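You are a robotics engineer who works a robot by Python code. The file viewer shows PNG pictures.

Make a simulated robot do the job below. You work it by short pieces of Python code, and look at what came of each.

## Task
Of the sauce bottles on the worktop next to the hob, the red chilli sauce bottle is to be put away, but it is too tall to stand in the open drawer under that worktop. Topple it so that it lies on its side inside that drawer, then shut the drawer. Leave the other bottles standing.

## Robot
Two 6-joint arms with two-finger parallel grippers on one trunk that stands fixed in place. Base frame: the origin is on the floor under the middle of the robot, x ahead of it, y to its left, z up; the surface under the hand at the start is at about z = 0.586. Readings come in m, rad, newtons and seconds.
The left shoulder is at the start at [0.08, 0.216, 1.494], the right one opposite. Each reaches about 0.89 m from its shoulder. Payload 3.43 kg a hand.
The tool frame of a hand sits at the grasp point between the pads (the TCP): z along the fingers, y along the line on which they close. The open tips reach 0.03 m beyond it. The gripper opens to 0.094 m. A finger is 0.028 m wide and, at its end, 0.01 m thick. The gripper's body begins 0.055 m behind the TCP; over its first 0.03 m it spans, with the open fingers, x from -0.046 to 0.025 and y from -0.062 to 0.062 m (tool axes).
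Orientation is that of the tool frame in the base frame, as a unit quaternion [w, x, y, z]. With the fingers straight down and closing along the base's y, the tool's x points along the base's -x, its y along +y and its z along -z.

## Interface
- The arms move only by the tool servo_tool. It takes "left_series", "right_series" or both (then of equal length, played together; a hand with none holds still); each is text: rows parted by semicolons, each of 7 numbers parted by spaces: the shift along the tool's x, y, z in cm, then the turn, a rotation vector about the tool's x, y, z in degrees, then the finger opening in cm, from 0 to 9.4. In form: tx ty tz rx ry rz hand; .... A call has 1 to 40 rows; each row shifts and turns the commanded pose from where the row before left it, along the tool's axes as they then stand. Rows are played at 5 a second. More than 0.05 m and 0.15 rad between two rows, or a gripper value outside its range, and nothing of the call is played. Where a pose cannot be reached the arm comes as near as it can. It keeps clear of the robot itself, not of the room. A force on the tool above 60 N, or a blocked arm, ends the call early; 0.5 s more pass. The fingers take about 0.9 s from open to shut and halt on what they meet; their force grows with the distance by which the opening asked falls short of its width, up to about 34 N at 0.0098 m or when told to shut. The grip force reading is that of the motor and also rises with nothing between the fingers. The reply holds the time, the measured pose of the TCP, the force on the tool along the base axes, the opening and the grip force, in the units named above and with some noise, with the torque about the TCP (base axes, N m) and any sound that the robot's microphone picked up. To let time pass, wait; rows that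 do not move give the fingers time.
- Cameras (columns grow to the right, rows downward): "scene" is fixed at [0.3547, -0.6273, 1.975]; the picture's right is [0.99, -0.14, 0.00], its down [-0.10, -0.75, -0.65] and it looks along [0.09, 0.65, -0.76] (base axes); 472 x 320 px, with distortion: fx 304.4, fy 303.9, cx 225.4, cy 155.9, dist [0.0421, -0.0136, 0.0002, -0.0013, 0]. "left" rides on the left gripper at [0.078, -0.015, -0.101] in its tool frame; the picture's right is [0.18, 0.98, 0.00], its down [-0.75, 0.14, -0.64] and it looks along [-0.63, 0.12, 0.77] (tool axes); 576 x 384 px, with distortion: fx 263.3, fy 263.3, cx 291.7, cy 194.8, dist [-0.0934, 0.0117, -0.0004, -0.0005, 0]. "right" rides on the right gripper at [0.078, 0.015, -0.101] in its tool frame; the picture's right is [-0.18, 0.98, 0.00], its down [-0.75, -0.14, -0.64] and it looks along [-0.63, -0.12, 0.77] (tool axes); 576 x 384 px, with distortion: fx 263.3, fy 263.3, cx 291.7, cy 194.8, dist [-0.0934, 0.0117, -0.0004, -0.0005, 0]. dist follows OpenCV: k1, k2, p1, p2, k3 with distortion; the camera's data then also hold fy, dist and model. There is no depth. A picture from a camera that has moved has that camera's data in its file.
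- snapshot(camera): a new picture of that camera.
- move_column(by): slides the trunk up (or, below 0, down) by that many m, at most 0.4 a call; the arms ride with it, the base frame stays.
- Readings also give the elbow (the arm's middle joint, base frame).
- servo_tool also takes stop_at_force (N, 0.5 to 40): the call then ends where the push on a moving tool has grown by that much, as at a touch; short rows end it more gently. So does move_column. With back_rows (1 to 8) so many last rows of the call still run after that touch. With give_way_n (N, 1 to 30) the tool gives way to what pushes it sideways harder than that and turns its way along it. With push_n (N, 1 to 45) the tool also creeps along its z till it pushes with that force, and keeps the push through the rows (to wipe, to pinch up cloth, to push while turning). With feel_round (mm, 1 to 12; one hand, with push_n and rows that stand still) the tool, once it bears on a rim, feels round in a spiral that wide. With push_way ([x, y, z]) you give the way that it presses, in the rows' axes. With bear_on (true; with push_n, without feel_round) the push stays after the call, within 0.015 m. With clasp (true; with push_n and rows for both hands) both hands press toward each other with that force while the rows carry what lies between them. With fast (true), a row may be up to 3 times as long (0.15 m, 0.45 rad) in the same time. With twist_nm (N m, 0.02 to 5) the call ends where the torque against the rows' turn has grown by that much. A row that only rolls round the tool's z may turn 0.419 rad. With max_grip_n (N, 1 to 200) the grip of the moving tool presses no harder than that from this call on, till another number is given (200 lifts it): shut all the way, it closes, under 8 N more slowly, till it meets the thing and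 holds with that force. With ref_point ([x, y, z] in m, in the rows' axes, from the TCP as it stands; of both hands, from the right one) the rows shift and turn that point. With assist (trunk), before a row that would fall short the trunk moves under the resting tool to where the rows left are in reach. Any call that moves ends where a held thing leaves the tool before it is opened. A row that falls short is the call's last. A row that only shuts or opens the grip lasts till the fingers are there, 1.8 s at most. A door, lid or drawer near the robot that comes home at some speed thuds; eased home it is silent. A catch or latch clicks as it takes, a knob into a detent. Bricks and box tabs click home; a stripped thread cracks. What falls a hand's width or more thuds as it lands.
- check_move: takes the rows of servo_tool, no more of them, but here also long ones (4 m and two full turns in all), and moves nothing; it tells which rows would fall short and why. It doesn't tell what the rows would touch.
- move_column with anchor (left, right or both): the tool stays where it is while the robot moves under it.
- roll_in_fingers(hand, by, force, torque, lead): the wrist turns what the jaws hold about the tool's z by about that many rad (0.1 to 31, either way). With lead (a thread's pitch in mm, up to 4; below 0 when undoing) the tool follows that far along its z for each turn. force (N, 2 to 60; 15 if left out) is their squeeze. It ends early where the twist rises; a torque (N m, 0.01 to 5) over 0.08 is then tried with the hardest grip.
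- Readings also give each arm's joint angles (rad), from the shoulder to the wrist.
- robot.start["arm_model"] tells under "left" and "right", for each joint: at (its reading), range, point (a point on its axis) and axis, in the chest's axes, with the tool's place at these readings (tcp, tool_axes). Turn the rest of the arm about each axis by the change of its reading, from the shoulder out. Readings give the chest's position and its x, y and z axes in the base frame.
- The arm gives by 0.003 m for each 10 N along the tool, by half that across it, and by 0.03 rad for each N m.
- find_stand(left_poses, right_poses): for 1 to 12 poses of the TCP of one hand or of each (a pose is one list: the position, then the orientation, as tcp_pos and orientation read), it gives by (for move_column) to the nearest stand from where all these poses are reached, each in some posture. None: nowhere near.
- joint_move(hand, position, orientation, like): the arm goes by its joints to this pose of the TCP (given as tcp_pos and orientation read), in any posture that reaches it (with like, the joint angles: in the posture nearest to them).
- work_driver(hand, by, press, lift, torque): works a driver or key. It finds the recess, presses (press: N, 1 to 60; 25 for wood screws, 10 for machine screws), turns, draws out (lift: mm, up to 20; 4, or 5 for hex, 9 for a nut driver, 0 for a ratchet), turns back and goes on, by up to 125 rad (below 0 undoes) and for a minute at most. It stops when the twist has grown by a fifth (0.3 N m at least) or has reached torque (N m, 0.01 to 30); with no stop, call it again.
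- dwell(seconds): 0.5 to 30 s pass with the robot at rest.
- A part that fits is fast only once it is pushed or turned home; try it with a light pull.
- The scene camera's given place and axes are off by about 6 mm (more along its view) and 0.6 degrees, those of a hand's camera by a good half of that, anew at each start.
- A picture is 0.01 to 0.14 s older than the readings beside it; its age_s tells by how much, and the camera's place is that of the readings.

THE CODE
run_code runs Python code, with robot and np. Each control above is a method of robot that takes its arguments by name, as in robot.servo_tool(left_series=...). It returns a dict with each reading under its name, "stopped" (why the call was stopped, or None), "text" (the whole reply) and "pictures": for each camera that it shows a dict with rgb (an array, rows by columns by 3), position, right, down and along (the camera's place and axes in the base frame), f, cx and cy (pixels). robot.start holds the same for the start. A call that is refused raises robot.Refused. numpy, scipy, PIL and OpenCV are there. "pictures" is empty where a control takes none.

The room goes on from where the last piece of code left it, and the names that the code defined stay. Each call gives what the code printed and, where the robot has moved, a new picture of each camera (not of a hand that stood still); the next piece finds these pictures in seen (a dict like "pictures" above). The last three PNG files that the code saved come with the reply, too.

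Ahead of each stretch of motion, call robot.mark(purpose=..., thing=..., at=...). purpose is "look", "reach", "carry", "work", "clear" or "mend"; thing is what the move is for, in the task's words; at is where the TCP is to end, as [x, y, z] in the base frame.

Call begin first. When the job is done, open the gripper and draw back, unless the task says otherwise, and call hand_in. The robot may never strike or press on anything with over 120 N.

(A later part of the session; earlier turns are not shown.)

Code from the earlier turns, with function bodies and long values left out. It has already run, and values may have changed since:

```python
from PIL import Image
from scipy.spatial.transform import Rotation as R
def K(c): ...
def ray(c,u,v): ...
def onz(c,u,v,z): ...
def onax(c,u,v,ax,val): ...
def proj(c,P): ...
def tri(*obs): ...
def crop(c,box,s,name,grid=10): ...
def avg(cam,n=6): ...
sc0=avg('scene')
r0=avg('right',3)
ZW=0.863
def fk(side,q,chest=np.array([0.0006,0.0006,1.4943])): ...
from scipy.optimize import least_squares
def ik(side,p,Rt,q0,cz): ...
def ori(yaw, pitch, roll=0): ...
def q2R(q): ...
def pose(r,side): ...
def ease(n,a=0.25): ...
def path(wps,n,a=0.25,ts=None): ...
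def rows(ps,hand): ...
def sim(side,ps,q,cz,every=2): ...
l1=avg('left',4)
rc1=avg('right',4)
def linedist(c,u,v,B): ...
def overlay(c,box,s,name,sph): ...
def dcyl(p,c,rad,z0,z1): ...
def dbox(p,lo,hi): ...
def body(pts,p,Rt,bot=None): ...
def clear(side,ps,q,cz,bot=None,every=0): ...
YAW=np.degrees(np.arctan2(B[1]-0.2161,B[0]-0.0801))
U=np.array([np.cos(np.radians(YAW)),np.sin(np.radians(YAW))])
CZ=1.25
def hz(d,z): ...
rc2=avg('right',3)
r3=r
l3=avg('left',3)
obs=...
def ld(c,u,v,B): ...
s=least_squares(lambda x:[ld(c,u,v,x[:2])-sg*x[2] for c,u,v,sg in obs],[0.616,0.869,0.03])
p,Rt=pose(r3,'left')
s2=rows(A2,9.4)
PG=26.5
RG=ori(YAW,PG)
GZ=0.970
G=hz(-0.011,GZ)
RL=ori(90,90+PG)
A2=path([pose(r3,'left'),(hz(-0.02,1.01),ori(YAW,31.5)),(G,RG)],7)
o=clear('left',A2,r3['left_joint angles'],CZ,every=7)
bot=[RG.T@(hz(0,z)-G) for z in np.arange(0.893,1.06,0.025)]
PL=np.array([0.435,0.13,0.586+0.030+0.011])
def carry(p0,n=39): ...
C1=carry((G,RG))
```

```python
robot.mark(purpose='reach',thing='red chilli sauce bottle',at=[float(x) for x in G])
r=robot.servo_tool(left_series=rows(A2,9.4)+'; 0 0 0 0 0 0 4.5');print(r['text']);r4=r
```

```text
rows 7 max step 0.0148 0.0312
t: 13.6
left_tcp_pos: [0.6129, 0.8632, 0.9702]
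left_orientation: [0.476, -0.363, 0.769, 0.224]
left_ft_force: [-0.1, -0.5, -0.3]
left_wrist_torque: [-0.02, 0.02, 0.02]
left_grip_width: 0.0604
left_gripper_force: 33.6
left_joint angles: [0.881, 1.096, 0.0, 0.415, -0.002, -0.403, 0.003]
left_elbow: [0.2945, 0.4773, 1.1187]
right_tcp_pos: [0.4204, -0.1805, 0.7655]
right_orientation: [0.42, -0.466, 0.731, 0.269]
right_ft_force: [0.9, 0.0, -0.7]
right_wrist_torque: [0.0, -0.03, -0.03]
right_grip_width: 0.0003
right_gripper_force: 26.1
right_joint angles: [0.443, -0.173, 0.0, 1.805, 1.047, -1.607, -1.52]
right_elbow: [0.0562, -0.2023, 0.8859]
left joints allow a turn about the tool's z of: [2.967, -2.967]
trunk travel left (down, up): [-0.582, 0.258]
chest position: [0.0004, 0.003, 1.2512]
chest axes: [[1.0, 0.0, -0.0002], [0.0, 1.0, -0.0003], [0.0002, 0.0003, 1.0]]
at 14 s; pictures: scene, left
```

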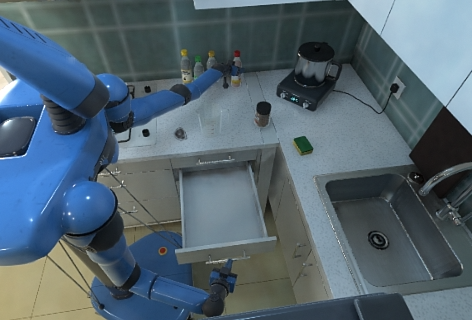

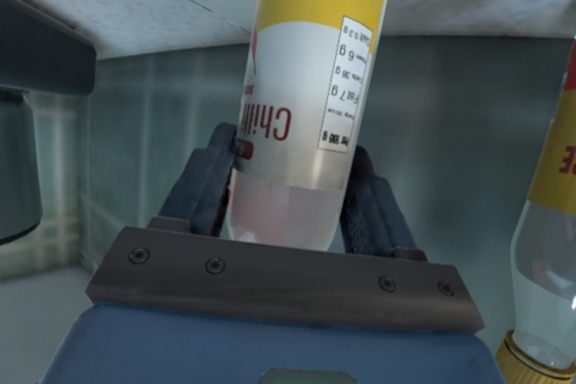

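```python
l4=avg('left',3)
obs=[(l4,258.5,2,1),(l4,387,4,-1),(l4,241,110,1),(l4,359,130,-1)]
s=least_squares(lambda x:[ld(c,u,v,x[:2])-sg*0.0305 for c,u,v,sg in obs],[0.616,0.869]);print(s.x,s.fun.round(4),(s.x-pose(r4,'left')[0][:2])@U)
def carry(p0,n=40):
    return path([p0,(hz(-0.015,1.07),RG),(np.array([0.632,0.765,1.16]),ori(46,PG)),(np.array([0.645,0.53,1.165]),ori(43,30)),(np.array([0.60,0.29,1.06]),ori(46,39)),(np.array([0.535,0.18,0.895]),ori(60,59)),(np.array([0.47,0.142,0.755]),ori(80,95)),(PL+[0,0,0.025],RL)],n,a=0.2)
C1=carry(pose(r4,'left'))
o2=clear('left',C1,r4['left_joint angles'],CZ,bot,every=2);cs=rows(C1,4.5)
print('min bottle z', min((p+Rt@b)[2]-0.03 for p,Rt in C1 for b in bot))
print(robot.check_move(left_series=cs)['text'])
```

```text
[0.62211296 0.87397666] [-0.0005 -0.0006  0.0005  0.0007] 0.014175131180776401
0 [0.613 0.863 0.97 ] [ 0.88  1.1   0.    0.4   0.   -0.39 -0.  ] 0.0 elb [0.296 0.479 1.121] wr [0.496 0.722 1.062]
2 [0.612 0.865 0.986] [ 0.88  1.08  0.    0.49  0.   -0.47 -0.  ] 0.0 elb [0.294 0.477 1.114] wr [0.496 0.723 1.078]
4 [0.61  0.867 1.03 ] [ 0.89  1.07  0.    0.65 -0.   -0.61  0.  ] 0.0 elb [0.292 0.477 1.11 ] wr [0.494 0.725 1.121]
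6 [0.613 0.852 1.089] [ 0.87  1.06  0.    0.86 -0.   -0.81  0.  ] 0.0 elb [0.295 0.472 1.106] wr [0.495 0.711 1.18 ]
8 [0.625 0.798 1.142] [ 0.82  1.02  0.    1.13 -0.01 -1.04  0.01] 0.0 elb [0.305 0.455 1.091] wr [0.501 0.663 1.234]
10 [0.638 0.725 1.173] [ 0.73  0.96  0.    1.38 -0.05 -1.23  0.04] 0.0 elb [0.318 0.427 1.072] wr [0.508 0.596 1.266]
12 [0.645 0.649 1.181] [ 0.62  0.89  0.    1.58 -0.13 -1.39  0.09] 0.0 elb [0.329 0.392 1.051] wr [0.514 0.524 1.276]
14 [0.647 0.57  1.173] [ 0.49  0.81  0.    1.75 -0.23 -1.52  0.14] 0.0 elb [0.335 0.352 1.028] wr [0.516 0.448 1.273]
16 [0.642 0.493 1.157] [ 0.35  0.73  0.    1.89 -0.34 -1.62  0.2 ] 0.0 elb [0.334 0.308 1.005] wr [0.513 0.373 1.261]
18 [0.633 0.418 1.135] [ 0.19  0.65  0.    1.99 -0.47 -1.7   0.26] 0.0 elb [0.324 0.264 0.984] wr [0.506 0.3   1.245]
20 [0.618 0.349 1.103] [ 0.04  0.57  0.    2.05 -0.59 -1.76  0.34] 0.0 elb [0.306 0.225 0.965] wr [0.497 0.232 1.221]
22 [0.599 0.288 1.058] [-0.1   0.48  0.    2.06 -0.68 -1.83  0.48] 0.0 elb [0.28  0.195 0.946] wr [0.489 0.173 1.187]
24 [0.576 0.238 0.998] [-0.22  0.4   0.    2.02 -0.72 -1.89  0.67] 0.0 elb [0.251 0.178 0.931] wr [0.484 0.126 1.144]
26 [0.551 0.199 0.934] [-0.29  0.33  0.    1.94 -0.67 -1.96  0.9 ] 0.0 elb [0.227 0.172 0.92 ] wr [0.482 0.096 1.098]
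28 [0.527 0.172 0.877] [-0.31  0.29  0.    1.87 -0.53 -2.01  1.13] 0.0006 elb [0.211 0.175 0.913] wr [0.483 0.089 1.059]
30 [0.505 0.156 0.832] [-0.27  0.24  0.    1.83 -0.32 -2.01  1.33] 0.0044 elb [0.197 0.183 0.907] wr [0.483 0.103 1.026]
32 [0.485 0.147 0.79 ] [-0.21  0.19  0.    1.8  -0.08 -1.98  1.49] 0.0 elb [0.182 0.195 0.901] wr [0.481 0.132 0.994]
34 [0.466 0.141 0.744] [-0.12  0.11  0.    1.74  0.14 -1.85  1.58] 0.0 elb [0.157 0.207 0.894] wr [0.47  0.167 0.947]
36 [0.45  0.135 0.697] [-0.05  0.05  0.    1.65  0.31 -1.69  1.59] 0.0 elb [0.134 0.213 0.89 ] wr [0.454 0.197 0.893]
38 [0.439 0.131 0.664] [-0.    0.01  0.    1.55  0.42 -1.57  1.55] 0.0 elb [0.123 0.216 0.888] wr [0.44  0.215 0.851]
40 [0.435 0.13  0.652] [ 0.01  0.01  0.    1.51  0.46 -1.53  1.54] 0.0 elb [0.12  0.217 0.888] wr [0.435 0.221 0.835]
maxerr 0.0044 minq3 0.4 maxdq [0.08 0.04 0.   0.14 0.12 0.11 0.12] {'jug': (0.035, 'fore', 12), 'jar': (0.073, 'bottle', 16), 'green': (0.052, 'hand', 3), 'gold': (0.032, 'hand', 3), 'top': (0.0, 'bottle', 0), 'cab': (0.033, 'bottle', 0), 'dfront': (0.043, 'bottle', 39)}
rows 40 max step 0.0408 0.1204
min bottle z 0.611
left hand would fall short: row 29 (row 29: joint 5 at its end (1 is at the shoulder); short by 0.008 m and 0.035 rad; another posture of the arm reaches the last pose; with assist the robot looks for a place from which the rows are in reach)
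at 14 s; pictures: scene
```

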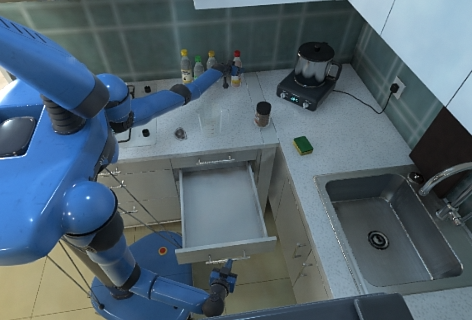

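```python
PL=np.array([0.435,0.13,0.586+0.0305+0.014])
def carry(p0,n=40):
    return path([p0,(hz(-0.015,1.07),RG),(np.array([0.632,0.765,1.16]),ori(46,PG)),(np.array([0.645,0.53,1.165]),ori(43,29)),(np.array([0.60,0.29,1.06]),ori(44,36)),(np.array([0.535,0.185,0.89]),ori(55,53)),(np.array([0.475,0.147,0.755]),ori(74,86)),(PL+[0,0,0.035],RL)],n,a=0.2)
C1=carry(pose(r4,'left'))
o2=clear('left',C1,r4['left_joint angles'],CZ,bot,every=0);cs=rows(C1,4.5)
print([round(x[0][5],2) for x in o2[20:]])
print('bottle z', [round(min((p+Rt@b)[2]-0.03 for b in bot),3) for p,Rt in C1[24:]])
print(robot.check_move(left_series=cs)['text'])
```

```text
maxerr 0.0 minq3 0.4 maxdq [0.08 0.05 0.   0.14 0.12 0.12 0.11] {'jug': (0.034, 'fore', 12), 'jar': (0.073, 'bottle', 16), 'green': (0.052, 'hand', 3), 'gold': (0.032, 'hand', 3), 'top': (0.0, 'bottle', 0), 'cab': (0.033, 'bottle', 0), 'dfront': (0.043, 'bottle', 39)}
rows 40 max step 0.0419 0.1268
[np.float64(-1.73), np.float64(-1.75), np.float64(-1.77), np.float64(-1.79), np.float64(-1.82), np.float64(-1.84), np.float64(-1.87), np.float64(-1.9), np.float64(-1.92), np.float64(-1.93), np.float64(-1.93), np.float64(-1.91), np.float64(-1.88), np.float64(-1.84), np.float64(-1.78), np.float64(-1.73), np.float64(-1.68), np.float64(-1.63), np.float64(-1.6), np.float64(-1.58), np.float64(-1.57)]
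bottle z [np.float64(0.868), np.float64(0.834), np.float64(0.803), np.float64(0.773), np.float64(0.748), np.float64(0.726), np.float64(0.708), np.float64(0.691), np.float64(0.677), np.float64(0.665), np.float64(0.654), np.float64(0.645), np.float64(0.638), np.float64(0.632), np.float64(0.628), np.float64(0.625), np.float64(0.624)]
every row is in reach
at 14 s; pictures: scene
```

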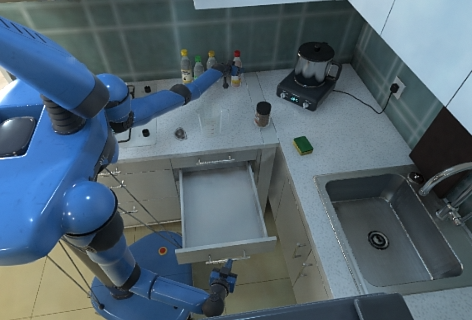

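```python
robot.mark(purpose='carry',thing='red chilli sauce bottle',at=[float(x) for x in PL])
r=robot.servo_tool(left_series=cs);print(r['text']);r5=r
rc5=avg('right',2);Image.fromarray(rc5['rgb']).rotate(180).resize((1152,768),Image.BICUBIC).save('a.png')
```

```text
t: 21.9
left_tcp_pos: [0.4364, 0.1287, 0.6661]
left_orientation: [0.161, 0.69, -0.686, 0.163]
left_ft_force: [0.7, 0.5, -2.2]
left_wrist_torque: [-0.06, 0.01, -0.05]
left_grip_width: 0.0604
left_gripper_force: 33.9
left_joint angles: [0.016, 0.003, 0.0, 1.564, 0.464, -1.571, 1.557]
left_elbow: [0.1181, 0.2172, 0.889]
right_tcp_pos: [0.4192, -0.1802, 0.7659]
right_orientation: [0.42, -0.466, 0.731, 0.269]
right_ft_force: [0.1, -0.8, -0.4]
right_wrist_torque: [0.01, -0.04, 0.03]
right_grip_width: 0.0003
right_gripper_force: 26.8
right_joint angles: [0.443, -0.173, 0.0, 1.803, 1.047, -1.607, -1.52]
right_elbow: [0.0562, -0.2023, 0.8859]
left joints allow a turn about the tool's z of: [4.538, -1.396]
trunk travel left (down, up): [-0.582, 0.258]
chest position: [0.0006, 0.0027, 1.2512]
chest axes: [[1.0, 0.0, -0.0003], [0.0, 1.0, -0.0001], [0.0003, 0.0001, 1.0]]
at 22 s; pictures: scene, left, a.png
```

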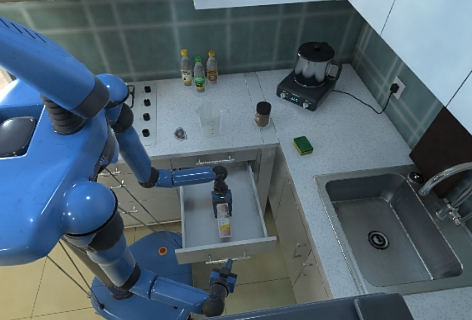

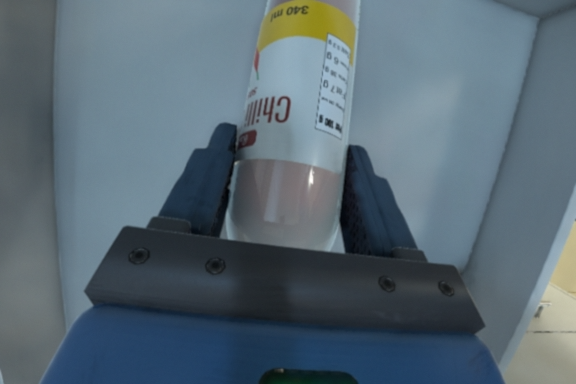

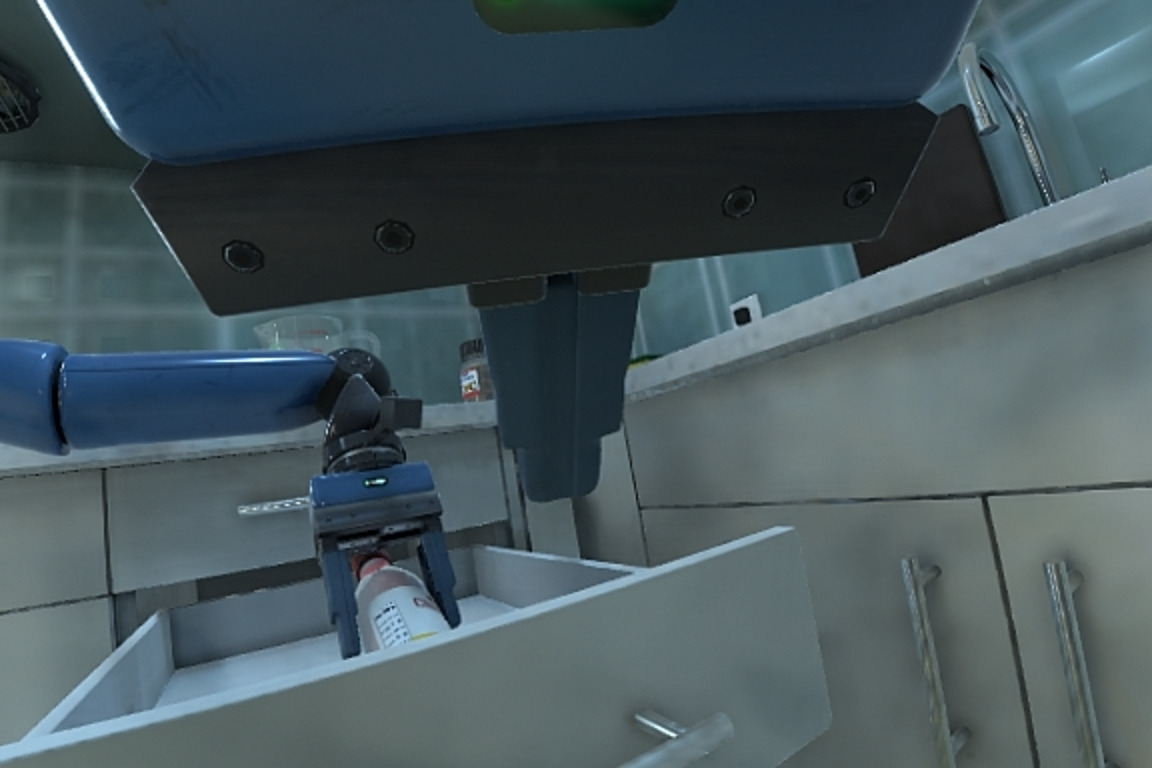

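```python
l5=avg('left',3);sc5=avg('scene',4)
crop(l5,(200,0,400,260),4,'a.png',10);crop(l4,(200,0,400,260),4,'b.png',10);crop(sc5,(170,150,290,270),8,'c.png',10)
```

```text
at 22 s; pictures: a.png, b.png, c.png
```

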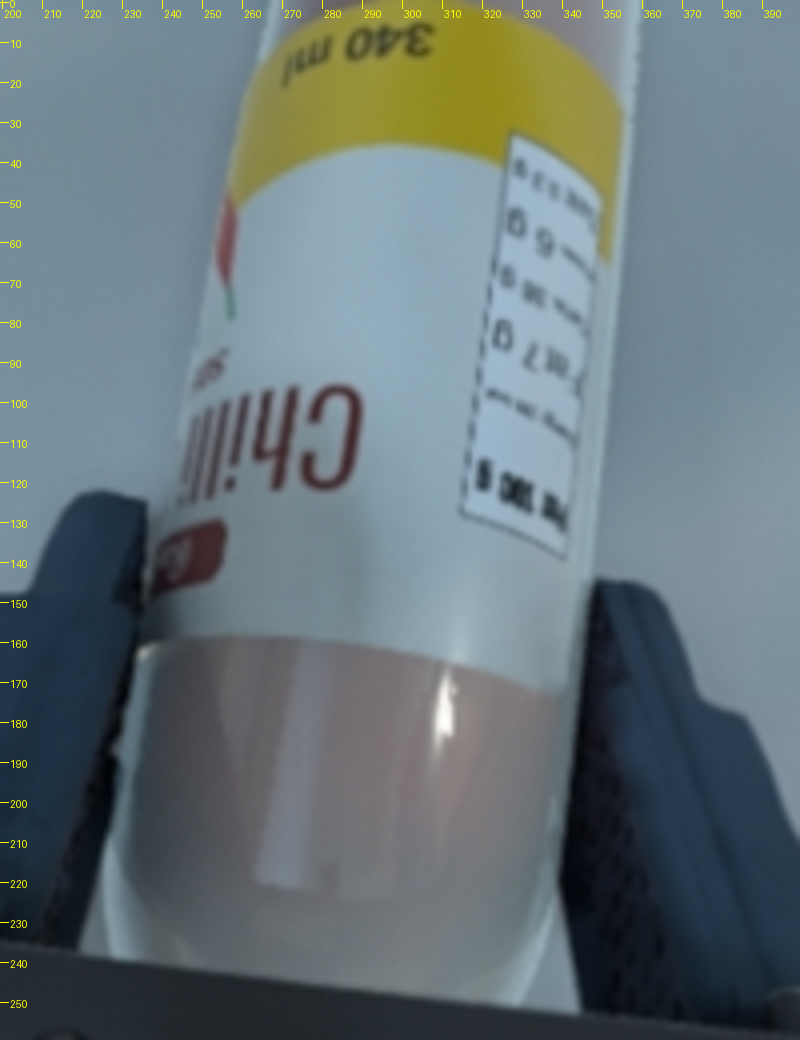

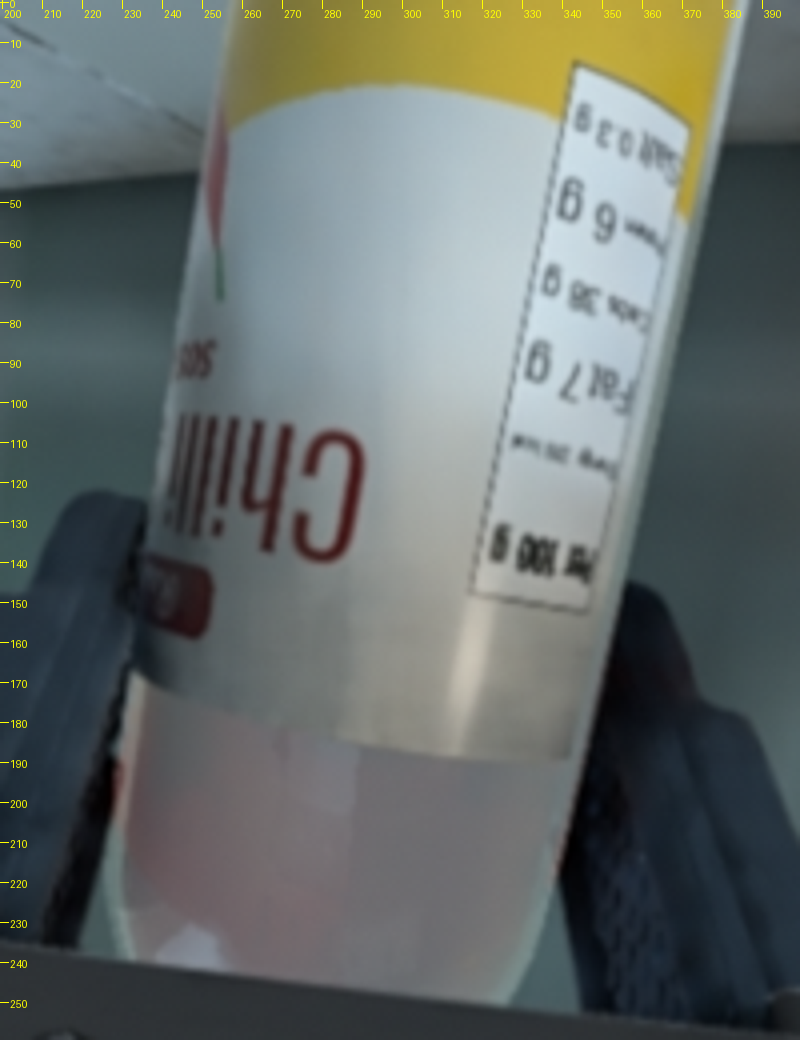

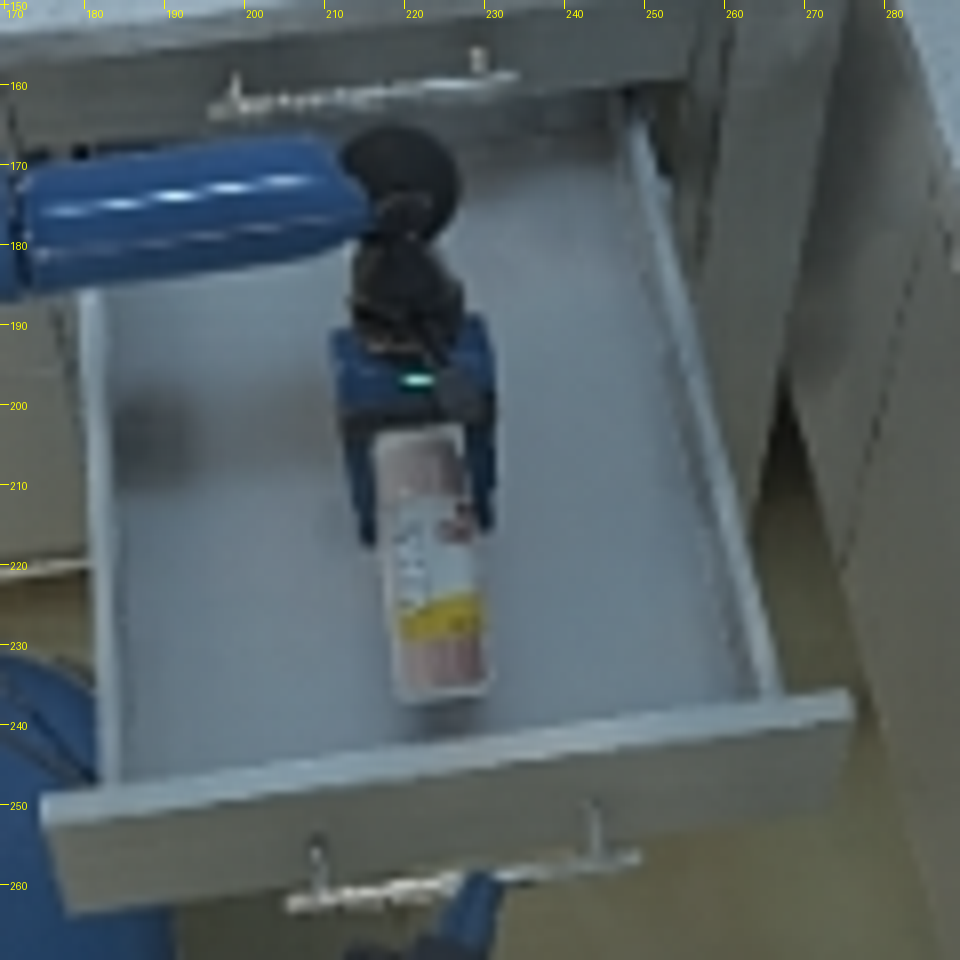

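```python
Bc=np.array([0.6221,0.874]);rad=0.0305
def oncyl(c,u,v):
    o,d=ray(c,u,v);w=o[:2]-Bc;a=d[:2]@d[:2];b=2*w@d[:2];cc=w@w-rad**2
    t=(-b-np.sqrt(b*b-4*a*cc))/(2*a);return o+t*d
m=[((343,14.7),(327.3,32)),((372.5,31),(350.5,49)),((316.8,147.7),(314.3,127.7)),((346.5,152),(341,139)),((254.5,74.5),(257.3,79)),((281,139.5),(280,122)),((284,107.5),(284.5,95.5)),((252,142),(256,130))]
X=np.array([oncyl(l4,*a) for a,b in m])-np.r_[Bc,ZW];uv=np.array([b for a,b in m])
p4,R4=pose(r4,'left');p5,R5=pose(r5,'left')
Rb0=R5@R4.T;t0=p5+Rb0@(np.r_[Bc,ZW]-p4)
def f(x): return (proj(l5,(R.from_rotvec([x[0],0,0]).as_matrix()@Rb0@X.T).T+t0+x[1:])-uv).ravel()
s=least_squares(f,[0.3,0,0,-0.03]);print(np.degrees(s.x[0]),s.x[1:],s.fun.round(1))
ax=R.from_rotvec([s.x[0],0,0]).as_matrix()@Rb0@[0,0,1];base=t0+s.x[1:]
print('axis',ax,'base centre',base,'lowest',base[2]-rad*np.hypot(*ax[:2]),'pivot',base+0.1*ax,'tcp',p5)
d=robot.dwell(seconds=0.5);print(d['left_ft_force'],d['left_wrist_torque'])
```

```text
20.58732967323874 [-0.00001791  0.00881152 -0.04272119] [-0.4 -0.3 -0.1 -0.7  0.2  0.1 -0.2 -0.9 -0.2  1.   2.1 -0.4 -0.6  0.8 -1.   0.2]
axis [-0.00509329  0.93603216  0.35187762] base centre [0.43717824 0.03031794 0.60916534] lowest 0.5806159415281102 pivot [0.43666891 0.12392116 0.64435311] tcp [0.4364 0.1287 0.6661]
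[-2.0, 0.8, -1.3] [-0.07, 0.05, -0.01]
at 22 s; pictures: scene
```

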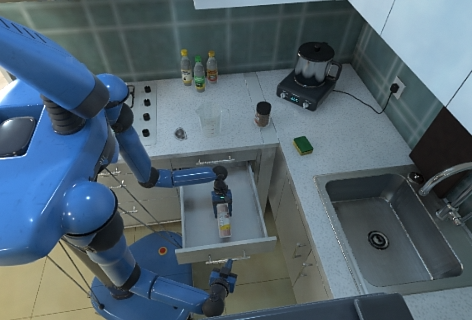

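```python
p5,R5=pose(d,'left')
D=[(p5+np.array([0,dy,dz]),R5) for dy,dz in [(0,0),(0.005,-0.007),(0.009,-0.014),(0.013,-0.021),(0.015,-0.026),(0.016,-0.029),(0.017,-0.032),(0.017,-0.035),(0.017,-0.038)]]
robot.mark(purpose='carry',thing='red chilli sauce bottle',at=[0.436,0.145,0.635])
r=robot.servo_tool(left_series=rows(D,4.5),stop_at_force=5);print(r['text']);r6=r
l6=avg('left',3);crop(l6,(200,0,400,260),4,'a.png',10)
```

```text
rows 8 max step 0.0086 0
t: 24.7
left_tcp_pos: [0.4363, 0.1465, 0.6277]
left_orientation: [0.162, 0.69, -0.686, 0.163]
left_ft_force: [-1.1, -0.5, -2.6]
left_wrist_torque: [-0.12, 0.03, -0.01]
left_grip_width: 0.0604
left_gripper_force: 34.0
left_joint angles: [0.063, 0.026, 0.0, 1.419, 0.464, -1.482, 1.459]
left_elbow: [0.1296, 0.2193, 0.8889]
right_tcp_pos: [0.4192, -0.1802, 0.7659]
right_orientation: [0.42, -0.466, 0.731, 0.269]
right_ft_force: [-0.6, -0.3, 0.3]
right_wrist_torque: [-0.01, -0.05, 0.04]
right_grip_width: 0.0003
right_gripper_force: 27.2
right_joint angles: [0.443, -0.173, 0.0, 1.805, 1.047, -1.607, -1.52]
right_elbow: [0.0562, -0.2023, 0.8859]
left joints allow a turn about the tool's z of: [4.363, -1.396]
trunk travel left (down, up): [-0.582, 0.258]
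chest position: [0.0007, 0.0027, 1.2512]
chest axes: [[1.0, 0.0, -0.0004], [0.0, 1.0, -0.0001], [0.0004, 0.0001, 1.0]]
at 25 s; pictures: scene, left, a.png
```

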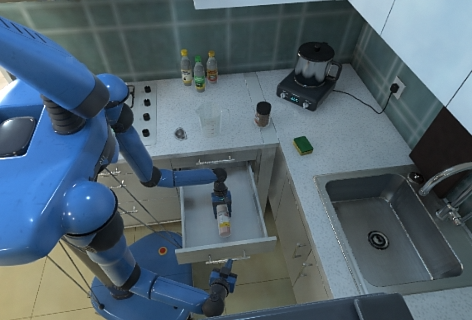

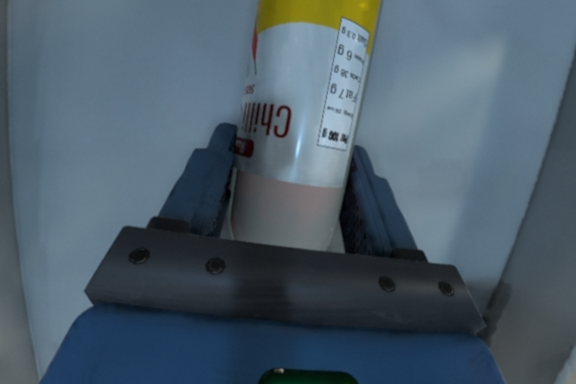

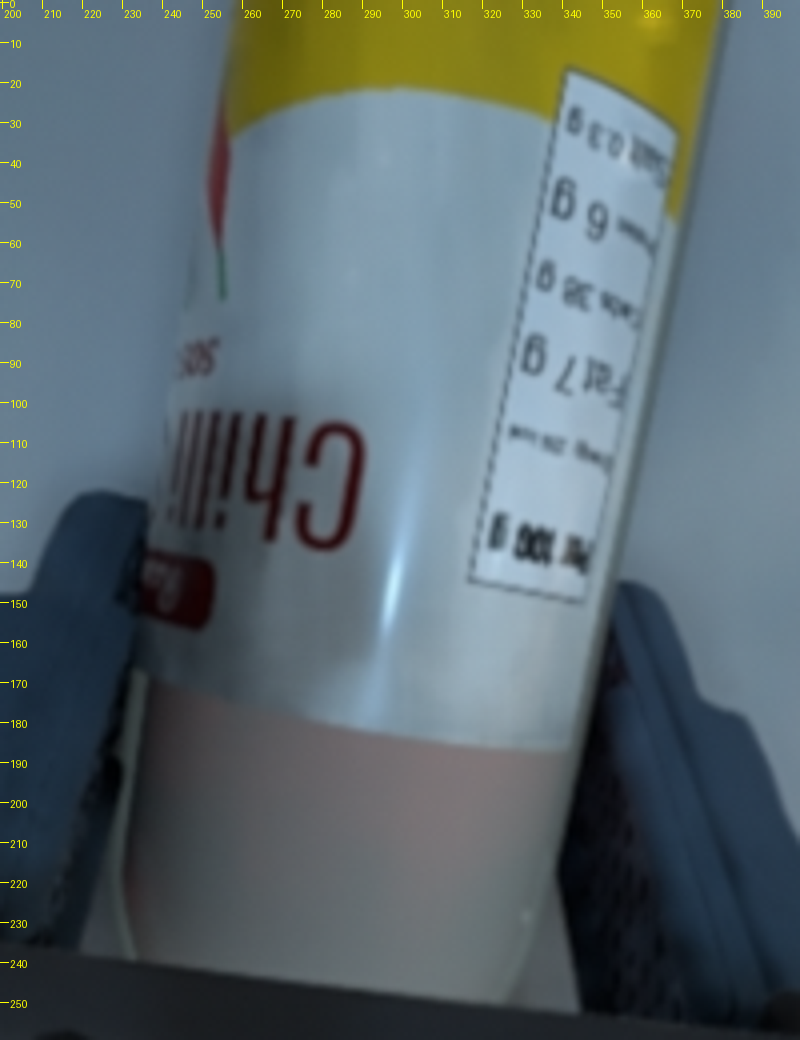

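```python
uv=np.array([(341,16),(369.5,32.5),(316.5,144.5),(345.5,150),(255,74.5),(281,136.5),(284,105),(252.5,140)])
p6,R6=pose(r6,'left');Rb0=R6@R4.T;t0=p6+Rb0@(np.r_[Bc,ZW]-p4)
def f(x): return (proj(l6,(R.from_rotvec([x[0],0,0]).as_matrix()@Rb0@X.T).T+t0+x[1:])-uv).ravel()
s=least_squares(f,[0.0,0,0,0]);print(np.degrees(s.x[0]),s.x[1:],s.fun.round(1))
ax=R.from_rotvec([s.x[0],0,0]).as_matrix()@Rb0@[0,0,1];base=t0+s.x[1:]
print('axis',ax,'base centre',base,'shoulder',base+0.125*ax)
crop(rc2,(140,0,400,140),5,'a.png',10)
crop(rc2,(300,40,576,180),5,'b.png',10)
```

```text
2.190497956248533 [-0.00011411  0.00064841 -0.00583358] [-0.5 -0.2 -0.3 -0.5  0.1  0.1  0.3 -0.5 -0.   0.2  0.3  0.3  0.1  0.4  0.2  0.2]
axis [-0.00476766  0.99929971  0.03711277] base centre [0.43692765 0.03993506 0.60779994] shoulder [0.43633169 0.16484752 0.61243904]
at 25 s; pictures: a.png, b.png
```

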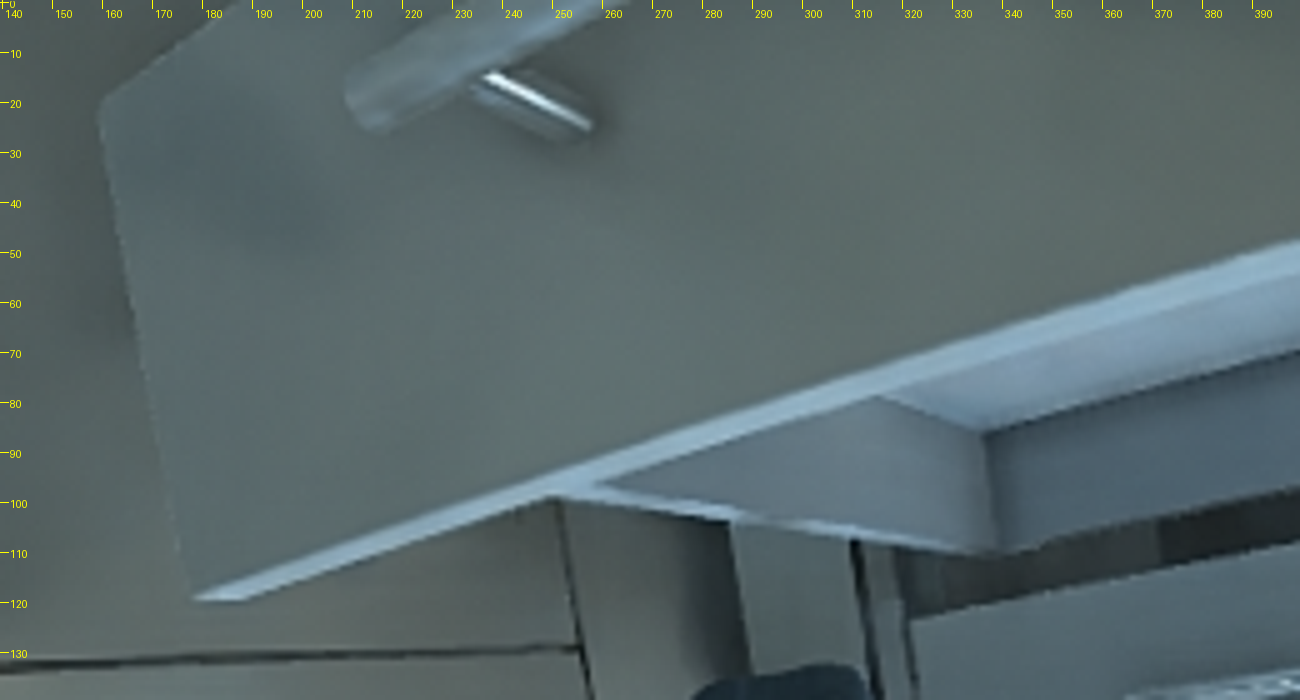

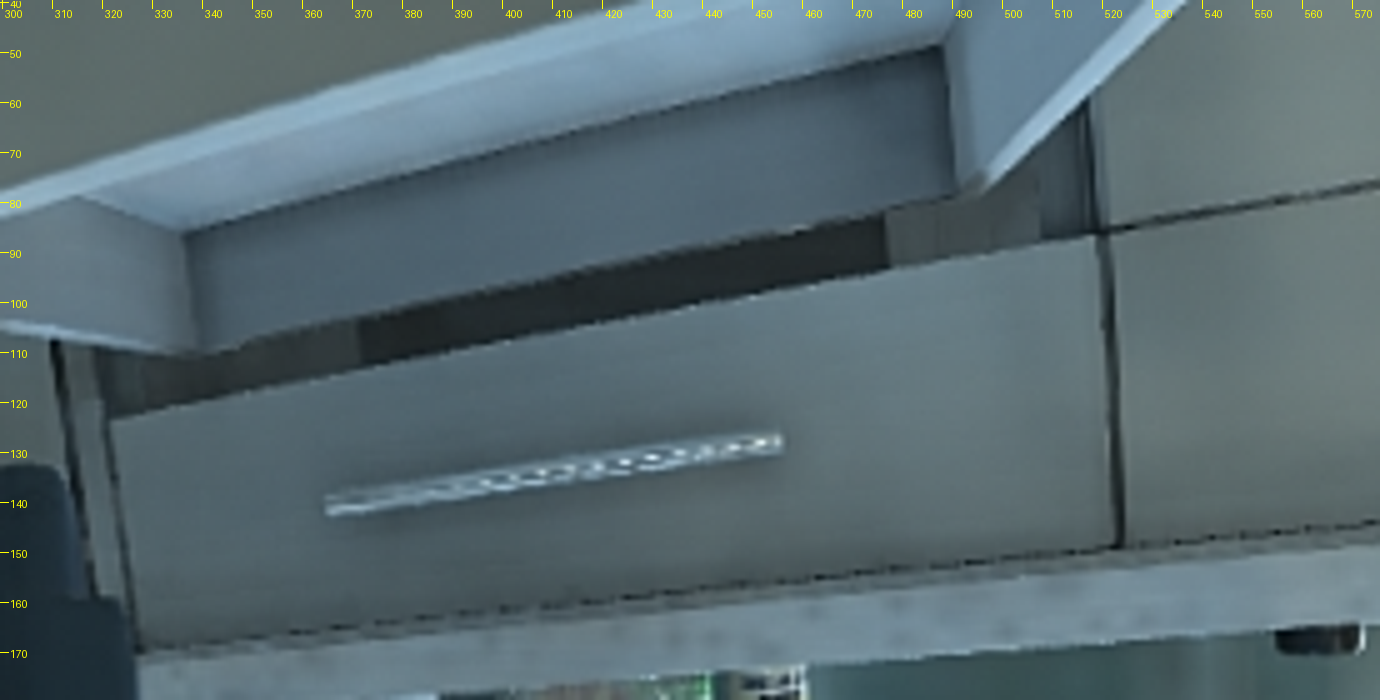

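```python
D=[(p6+np.array([0,0,dz]),R6) for dz in (0,-0.002,-0.004,-0.0055)]
r=robot.servo_tool(left_series=rows(D,4.5),stop_at_force=4);print(r['text']);r7=r
print('front top corner',tri((rc2,178,119.3),(r0,233,122)),tri((rc2,178,119.3),(r0,233,122),(sc0,276,238.5)))
print('front bottom corner',tri((rc2,159.5,20.5),(sc0,272.5,250.5)))
print('handle end',tri((rc2,212,20),(r0,202.5,58.5)))
print('upper front lower corner',tri((rc2,321.5,123.5),(rc1,308,35),(r0,460,88)))
print('upper handle',tri((rc2,364.5,140.5),(rc1,351.5,39.5),(r0,468.5,24)),tri((rc2,456,128),(rc1,443.5,10)))
```

```text
rows 3 max step 0.002 0
t: 25.6
left_tcp_pos: [0.4371, 0.1461, 0.6247]
left_orientation: [0.161, 0.689, -0.688, 0.163]
left_ft_force: [0.3, 0.8, -0.9]
left_wrist_torque: [-0.12, -0.05, 0.03]
left_grip_width: 0.0604
left_gripper_force: 34.0
left_joint angles: [0.063, 0.028, 0.0, 1.4, 0.466, -1.466, 1.454]
left_elbow: [0.1276, 0.2194, 0.8887]
right_tcp_pos: [0.4192, -0.1802, 0.766]
right_orientation: [0.42, -0.466, 0.731, 0.269]
right_ft_force: [-0.5, -0.1, -0.5]
right_wrist_torque: [0.0, 0.01, -0.01]
right_grip_width: 0.0003
right_gripper_force: 26.3
right_joint angles: [0.443, -0.173, 0.0, 1.805, 1.047, -1.607, -1.52]
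right_elbow: [0.0562, -0.2023, 0.8859]
left joints allow a turn about the tool's z of: [4.363, -1.571]
trunk travel left (down, up): [-0.582, 0.258]
chest position: [0.0006, 0.0027, 1.2512]
chest axes: [[1.0, 0.0, -0.0003], [0.0, 1.0, -0.0001], [0.0003, 0.0001, 1.0]]
front top corner (array([ 0.6563, -0.055 ,  0.6835]), [0.0009, 0.0009]) (array([ 0.66  , -0.0522,  0.6844]), [0.0022, 0.0047, 0.0055])
front bottom corner (array([ 0.6661, -0.0454,  0.5459]), [0.0008, 0.0008])
handle end (array([ 0.531 , -0.0943,  0.6174]), [0.0014, 0.0014])
upper front lower corner (array([0.6586, 0.4185, 0.6873]), [0.0027, 0.0024, 0.0051])
upper handle (array([0.5305, 0.3767, 0.7529]), [0.001, 0.0023, 0.0032]) (array([0.3264, 0.3724, 0.755 ]), [0.0, 0.0])
at 26 s; pictures: scene, left
```

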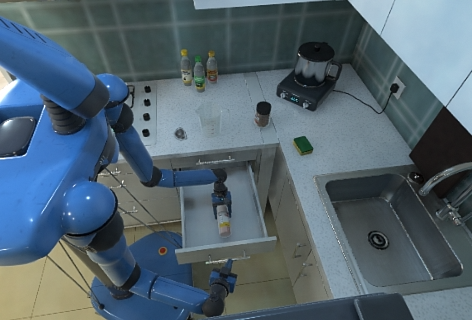

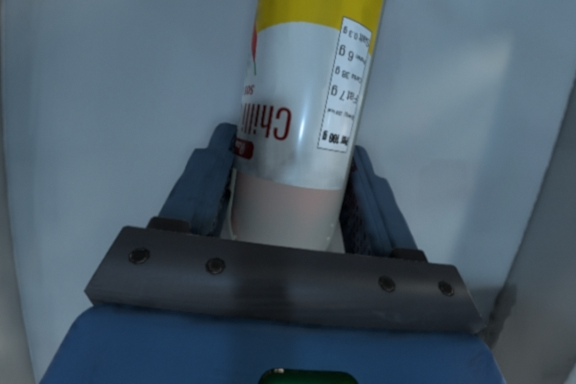

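```python
p7,R7=pose(r7,'left')
ch=np.array([0.0006,0.0006,1.251])
pk,Rk,pts=fk('left',[-0.03,0.30,0,1.90,0.1,-1.45,1.5],ch);print(pk,Rk.round(2),pts[3],pts[5])
W=path([(p7,R7),(p7+[0.0,0.005,0.07],R7),(np.array([0.47,0.165,0.81]),R.from_matrix([R7,Rk]).mean([0.62,0.38]).as_matrix()),(pk,Rk)],15)
oL=clear('left',W,r7['left_joint angles'],CZ,every=3)
RPo=ori(70,20)
WR=path([pose(r7,'right'),(np.array([0.425,-0.12,0.756]),RPo)],15)
oR=clear('right',WR,r7['right_joint angles'],CZ,every=15)
PP=path([(np.array([0.425,-0.12,0.656]),RPo),(np.array([0.425,0.395,0.656]),RPo)],16)
oP=clear('right',PP,oR[-1][0],1.151,every=2)
_,_,ptsL=fk('left',oL[-1][0],ch-[0,0,0.1]);BL=body(ptsL,pk-[0,0,0.1],Rk)+[('tip',pk-[0,0,0.1]+Rk@[0,y,0.01],0.025) for y in (-0.05,0.05)]
print(min((np.linalg.norm(a[1]-b[1])-a[2]-b[2],a[0],b[0]) for (q,e,pt),(p,Rt) in zip(oP,PP) for a in body(pt,p,Rt) for b in BL))
ls='0 0 0 0 0 0 9.0; '+rows(W,9.0);rs='0 0 0 0 0 0 0; '+rows(WR,0)
print(robot.check_move(left_series=ls,right_series=rs)['text'])
```

```text
[0.63953742 0.17903884 0.92390857] [[-0.14 -0.72  0.68]
 [-0.99  0.08 -0.12]
 [ 0.03 -0.69 -0.73]] [0.222643   0.21183728 0.91597518] [0.50105332 0.20347551 1.07307296]
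0 [0.437 0.146 0.625] [ 0.06  0.03  0.    1.4   0.46 -1.47  1.46] 0.0 elb [0.128 0.219 0.889] wr [0.437 0.237 0.808]
3 [0.436 0.15  0.678] [ 0.07  0.01  0.    1.59  0.47 -1.64  1.52] 0.0 elb [0.12  0.219 0.888] wr [0.438 0.242 0.861]
6 [0.453 0.16  0.774] [ 0.06 -0.02  0.    1.94  0.4  -1.76  1.59] 0.0 elb [0.11  0.218 0.887] wr [0.42  0.237 0.961]
9 [0.505 0.17  0.85 ] [ 0.02  0.05  0.    2.09  0.27 -1.71  1.58] 0.0 elb [0.135 0.217 0.89 ] wr [0.423 0.223 1.03 ]
12 [0.588 0.176 0.901] [-0.02  0.21  0.    2.01  0.16 -1.57  1.53] 0.0 elb [0.19  0.214 0.903] wr [0.467 0.21  1.063]
15 [0.64  0.179 0.924] [-0.03  0.3   0.    1.9   0.1  -1.45  1.5 ] 0.0 elb [0.223 0.212 0.915] wr [0.501 0.203 1.073]
maxerr 0.0 minq3 1.4 maxdq [0.01 0.06 0.   0.12 0.04 0.08 0.03] {}
0 [ 0.419 -0.18   0.766] [ 0.44 -0.17  0.    1.8   1.05 -1.61 -1.52] 0.0 elb [ 0.057 -0.204  0.887] wr [ 0.345 -0.341  0.869]
15 [ 0.425 -0.12   0.756] [ 0.3  -0.16  0.    1.66  1.23 -1.5  -1.62] 0.0 elb [ 0.059 -0.209  0.887] wr [ 0.359 -0.301  0.826]
maxerr 0.0 minq3 1.66 maxdq [0.01 0.   0.   0.01 0.02 0.01 0.01] {}
0 [ 0.425 -0.12   0.656] [ 0.3  -0.16  0.    1.65  1.23 -1.5  -1.63] 0.0 elb [ 0.059 -0.209  0.788] wr [ 0.359 -0.301  0.726]
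2 [ 0.425 -0.091  0.656] [ 0.2  -0.18  0.    1.67  1.23 -1.4  -1.59] 0.0 elb [ 0.052 -0.209  0.788] wr [ 0.359 -0.272  0.726]
4 [ 0.425 -0.02   0.656] [-0.05 -0.2   0.    1.69  1.23 -1.17 -1.51] 0.0 elb [ 0.046 -0.217  0.789] wr [ 0.359 -0.201  0.726]
6 [0.425 0.059 0.656] [-0.32 -0.16  0.    1.65  1.19 -0.92 -1.39] 0.0 elb [ 0.061 -0.221  0.787] wr [ 0.359 -0.122  0.726]
8 [0.425 0.138 0.656] [-0.55 -0.06  0.    1.56  1.12 -0.71 -1.26] 0.0 elb [ 0.092 -0.208  0.787] wr [ 0.359 -0.043  0.726]
10 [0.425 0.216 0.656] [-0.73  0.07  0.    1.41  1.03 -0.54 -1.14] 0.0 elb [ 0.126 -0.174  0.792] wr [0.359 0.035 0.726]
12 [0.425 0.295 0.656] [-0.87  0.24  0.    1.19  0.99 -0.4  -1.08] 0.0 elb [ 0.159 -0.122  0.808] wr [0.359 0.114 0.726]
14 [0.425 0.366 0.656] [-0.96  0.44  0.    0.88  1.14 -0.27 -1.22] 0.0 elb [ 0.188 -0.06   0.84 ] wr [0.359 0.185 0.726]
16 [0.425 0.395 0.656] [-0.99  0.56  0.    0.69  1.43 -0.22 -1.51] 0.0 elb [ 0.202 -0.028  0.863] wr [0.359 0.214 0.726]
maxerr 0.0 minq3 0.69 maxdq [0.14 0.1  0.   0.16 0.18 0.13 0.18] {'cab': (0.022, 'hand', 16), 'uph': (0.017, 'hand', 16), 'dfront': (-0.044, 'cam', 7), 'dl': (0.039, 'fore', 10)}
(np.float64(0.01303192292823288), 'fore', 'fore')
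rows 15 max step 0.0333 0.1028
rows 15 max step 0.005 0.0161
every row is in reach
at 26 s; pictures: scene
```

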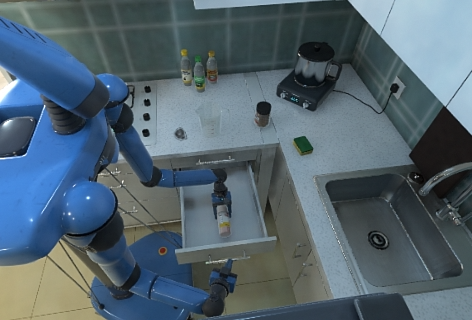

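```python
RPo=ori(73,20)
WR=path([pose(r7,'right'),(np.array([0.42,-0.12,0.752]),RPo)],17)
oR=clear('right',WR,r7['right_joint angles'],CZ,every=0)
PP=path([(np.array([0.42,-0.12,0.652]),RPo),(np.array([0.42,0.392,0.652]),RPo)],16)
oP=clear('right',PP,oR[-1][0],1.151,every=8)
for q1,q3 in [(0.45,2.1),(0.55,1.95),(0.65,1.8),(0.65,1.9)]:
    qk=[0.0,q1,0,q3,0.1,-1.6,1.5]
    pk,Rk,ptsL=fk('left',qk,ch-[0,0,0.1]);BL=body(ptsL,pk,Rk)+[('tip',pk+Rk@[0,y,0.01],0.025) for y in (-0.05,0.05)]
    print(q1,q3,pk.round(3),min((np.linalg.norm(a[1]-b[1])-a[2]-b[2],a[0],b[0]) for (q,e,pt),(p,Rt) in zip(oP,PP) for a in body(pt,p,Rt) for b in BL))
pk,Rk,pts=fk('left',[0,0.56,0,1.92,0.1,-1.6,1.5],ch)
W=path([(p7,R7),(p7+[0.0,0.005,0.07],R7),(np.array([0.495,0.168,0.85]),R.from_matrix([R7,Rk]).mean([0.55,0.45]).as_matrix()),(pk,Rk)],17)
oL=clear('left',W,r7['left_joint angles'],CZ,every=3)
clear('left',[(pk-[0,0,0.1],Rk)],oL[-1][0],1.151)
ls='0 0 0 0 0 0 9.0; '+rows(W,9.0);rs='0 0 0 0 0 0 0; '+rows(WR,0)
print(robot.check_move(left_series=ls,right_series=rs)['text'])
```

```text
maxerr 0.0 minq3 1.63 maxdq [0.01 0.   0.   0.01 0.01 0.   0.01] {}
0 [ 0.42  -0.12   0.652] [ 0.3  -0.15  0.    1.63  1.22 -1.55 -1.66] 0.0 elb [ 0.065 -0.21   0.787] wr [ 0.364 -0.304  0.722]
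8 [0.42  0.136 0.652] [-0.53 -0.06  0.    1.54  1.16 -0.77 -1.33] 0.0 elb [ 0.094 -0.207  0.787] wr [ 0.364 -0.048  0.722]
16 [0.42  0.392 0.652] [-0.98  0.55  0.    0.68  1.48 -0.28 -1.58] 0.0 elb [ 0.204 -0.031  0.862] wr [0.364 0.208 0.722]
maxerr 0.0 minq3 0.68 maxdq [0.14 0.1  0.   0.16 0.16 0.13 0.16] {'cab': (0.028, 'hand', 16), 'uph': (0.023, 'hand', 16), 'dfront': (-0.047, 'cam', 7), 'dl': (0.038, 'fore', 10)}
0.45 2.1 [0.645 0.196 0.965] (np.float64(0.037161421953320464), 'fore', 'elbow')
0.55 1.95 [0.681 0.196 0.967] (np.float64(0.045102407320337004), 'fore', 'elbow')
0.65 1.8 [0.713 0.196 0.972] (np.float64(0.0635316563629336), 'fore', 'elbow')
0.65 1.9 [0.703 0.196 1.01 ] (np.float64(0.0635316563629336), 'fore', 'elbow')
0 [0.437 0.146 0.625] [ 0.06  0.03  0.    1.4   0.46 -1.47  1.46] 0.0 elb [0.128 0.219 0.889] wr [0.437 0.237 0.808]
3 [0.436 0.15  0.681] [ 0.07  0.01  0.    1.61  0.47 -1.65  1.53] 0.0 elb [0.119 0.219 0.888] wr [0.437 0.242 0.864]
6 [0.462 0.161 0.788] [ 0.06 -0.    0.    1.97  0.4  -1.76  1.6 ] 0.0 elb [0.116 0.218 0.888] wr [0.423 0.236 0.975]
9 [0.52  0.173 0.886] [ 0.02  0.09  0.    2.14  0.26 -1.73  1.59] 0.0 elb [0.15  0.217 0.893] wr [0.423 0.223 1.06 ]
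12 [0.592 0.184 0.972] [ 0.    0.29  0.    2.11  0.17 -1.7   1.56] 0.0 elb [0.22  0.216 0.914] wr [0.46  0.217 1.125]
15 [0.666 0.193 1.044] [-0.    0.51  0.    1.97  0.11 -1.63  1.51] 0.0 elb [0.289 0.216 0.951] wr [0.514 0.216 1.179]
17 [0.686 0.196 1.062] [ 0.    0.56  0.    1.92  0.1  -1.6   1.5 ] 0.0 elb [0.305 0.216 0.963] wr [0.528 0.216 1.192]
maxerr 0.0 minq3 1.4 maxdq [0.01 0.08 0.   0.12 0.05 0.09 0.04] {}
maxerr 0.0 minq3 1.92 maxdq 0 {}
rows 17 max step 0.0382 0.119
rows 17 max step 0.0044 0.0162
every row is in reach
at 26 s; pictures: scene
```

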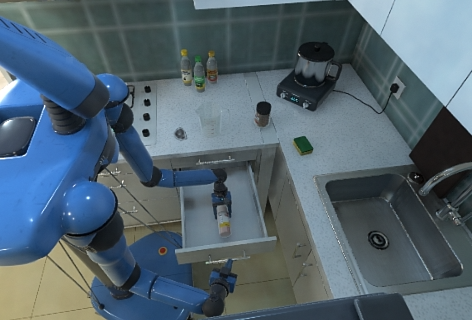

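```python
robot.mark(purpose='clear',thing='red chilli sauce bottle',at=[float(x) for x in pk])
r=robot.servo_tool(left_series=ls,right_series=rs);print(r['text']);r8=r
sc8=avg('scene',4);crop(sc8,(160,140,290,275),8,'a.png',10)
```

```text
t: 30.5
left_tcp_pos: [0.6865, 0.1951, 1.0595]
left_orientation: [0.279, -0.6, 0.677, -0.323]
left_ft_force: [0.9, 1.0, -0.8]
left_wrist_torque: [-0.02, 0.0, 0.01]
left_grip_width: 0.0907
left_gripper_force: 0.2
left_joint angles: [0.002, 0.559, 0.0, 1.918, 0.105, -1.597, 1.499]
left_elbow: [0.3031, 0.2142, 0.9635]
right_tcp_pos: [0.4218, -0.1192, 0.7525]
right_orientation: [0.46, -0.487, 0.66, 0.34]
right_ft_force: [0.3, -0.2, 0.0]
right_wrist_torque: [0.01, 0.06, 0.05]
right_grip_width: 0.0003
right_gripper_force: 26.3
right_joint angles: [0.3, -0.145, 0.0, 1.632, 1.22, -1.543, -1.649]
right_elbow: [0.0662, -0.2096, 0.8897]
left joints allow a turn about the tool's z of: [4.363, -1.396]
right joints allow a turn about the tool's z of: [4.538, -1.222]
trunk travel left (down, up): [-0.582, 0.258]
chest position: [0.0004, 0.0026, 1.2512]
chest axes: [[1.0, 0.0, -0.0002], [0.0, 1.0, 0.0], [0.0002, 0.0, 1.0]]
at 30 s; pictures: scene, right, left, a.png
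```

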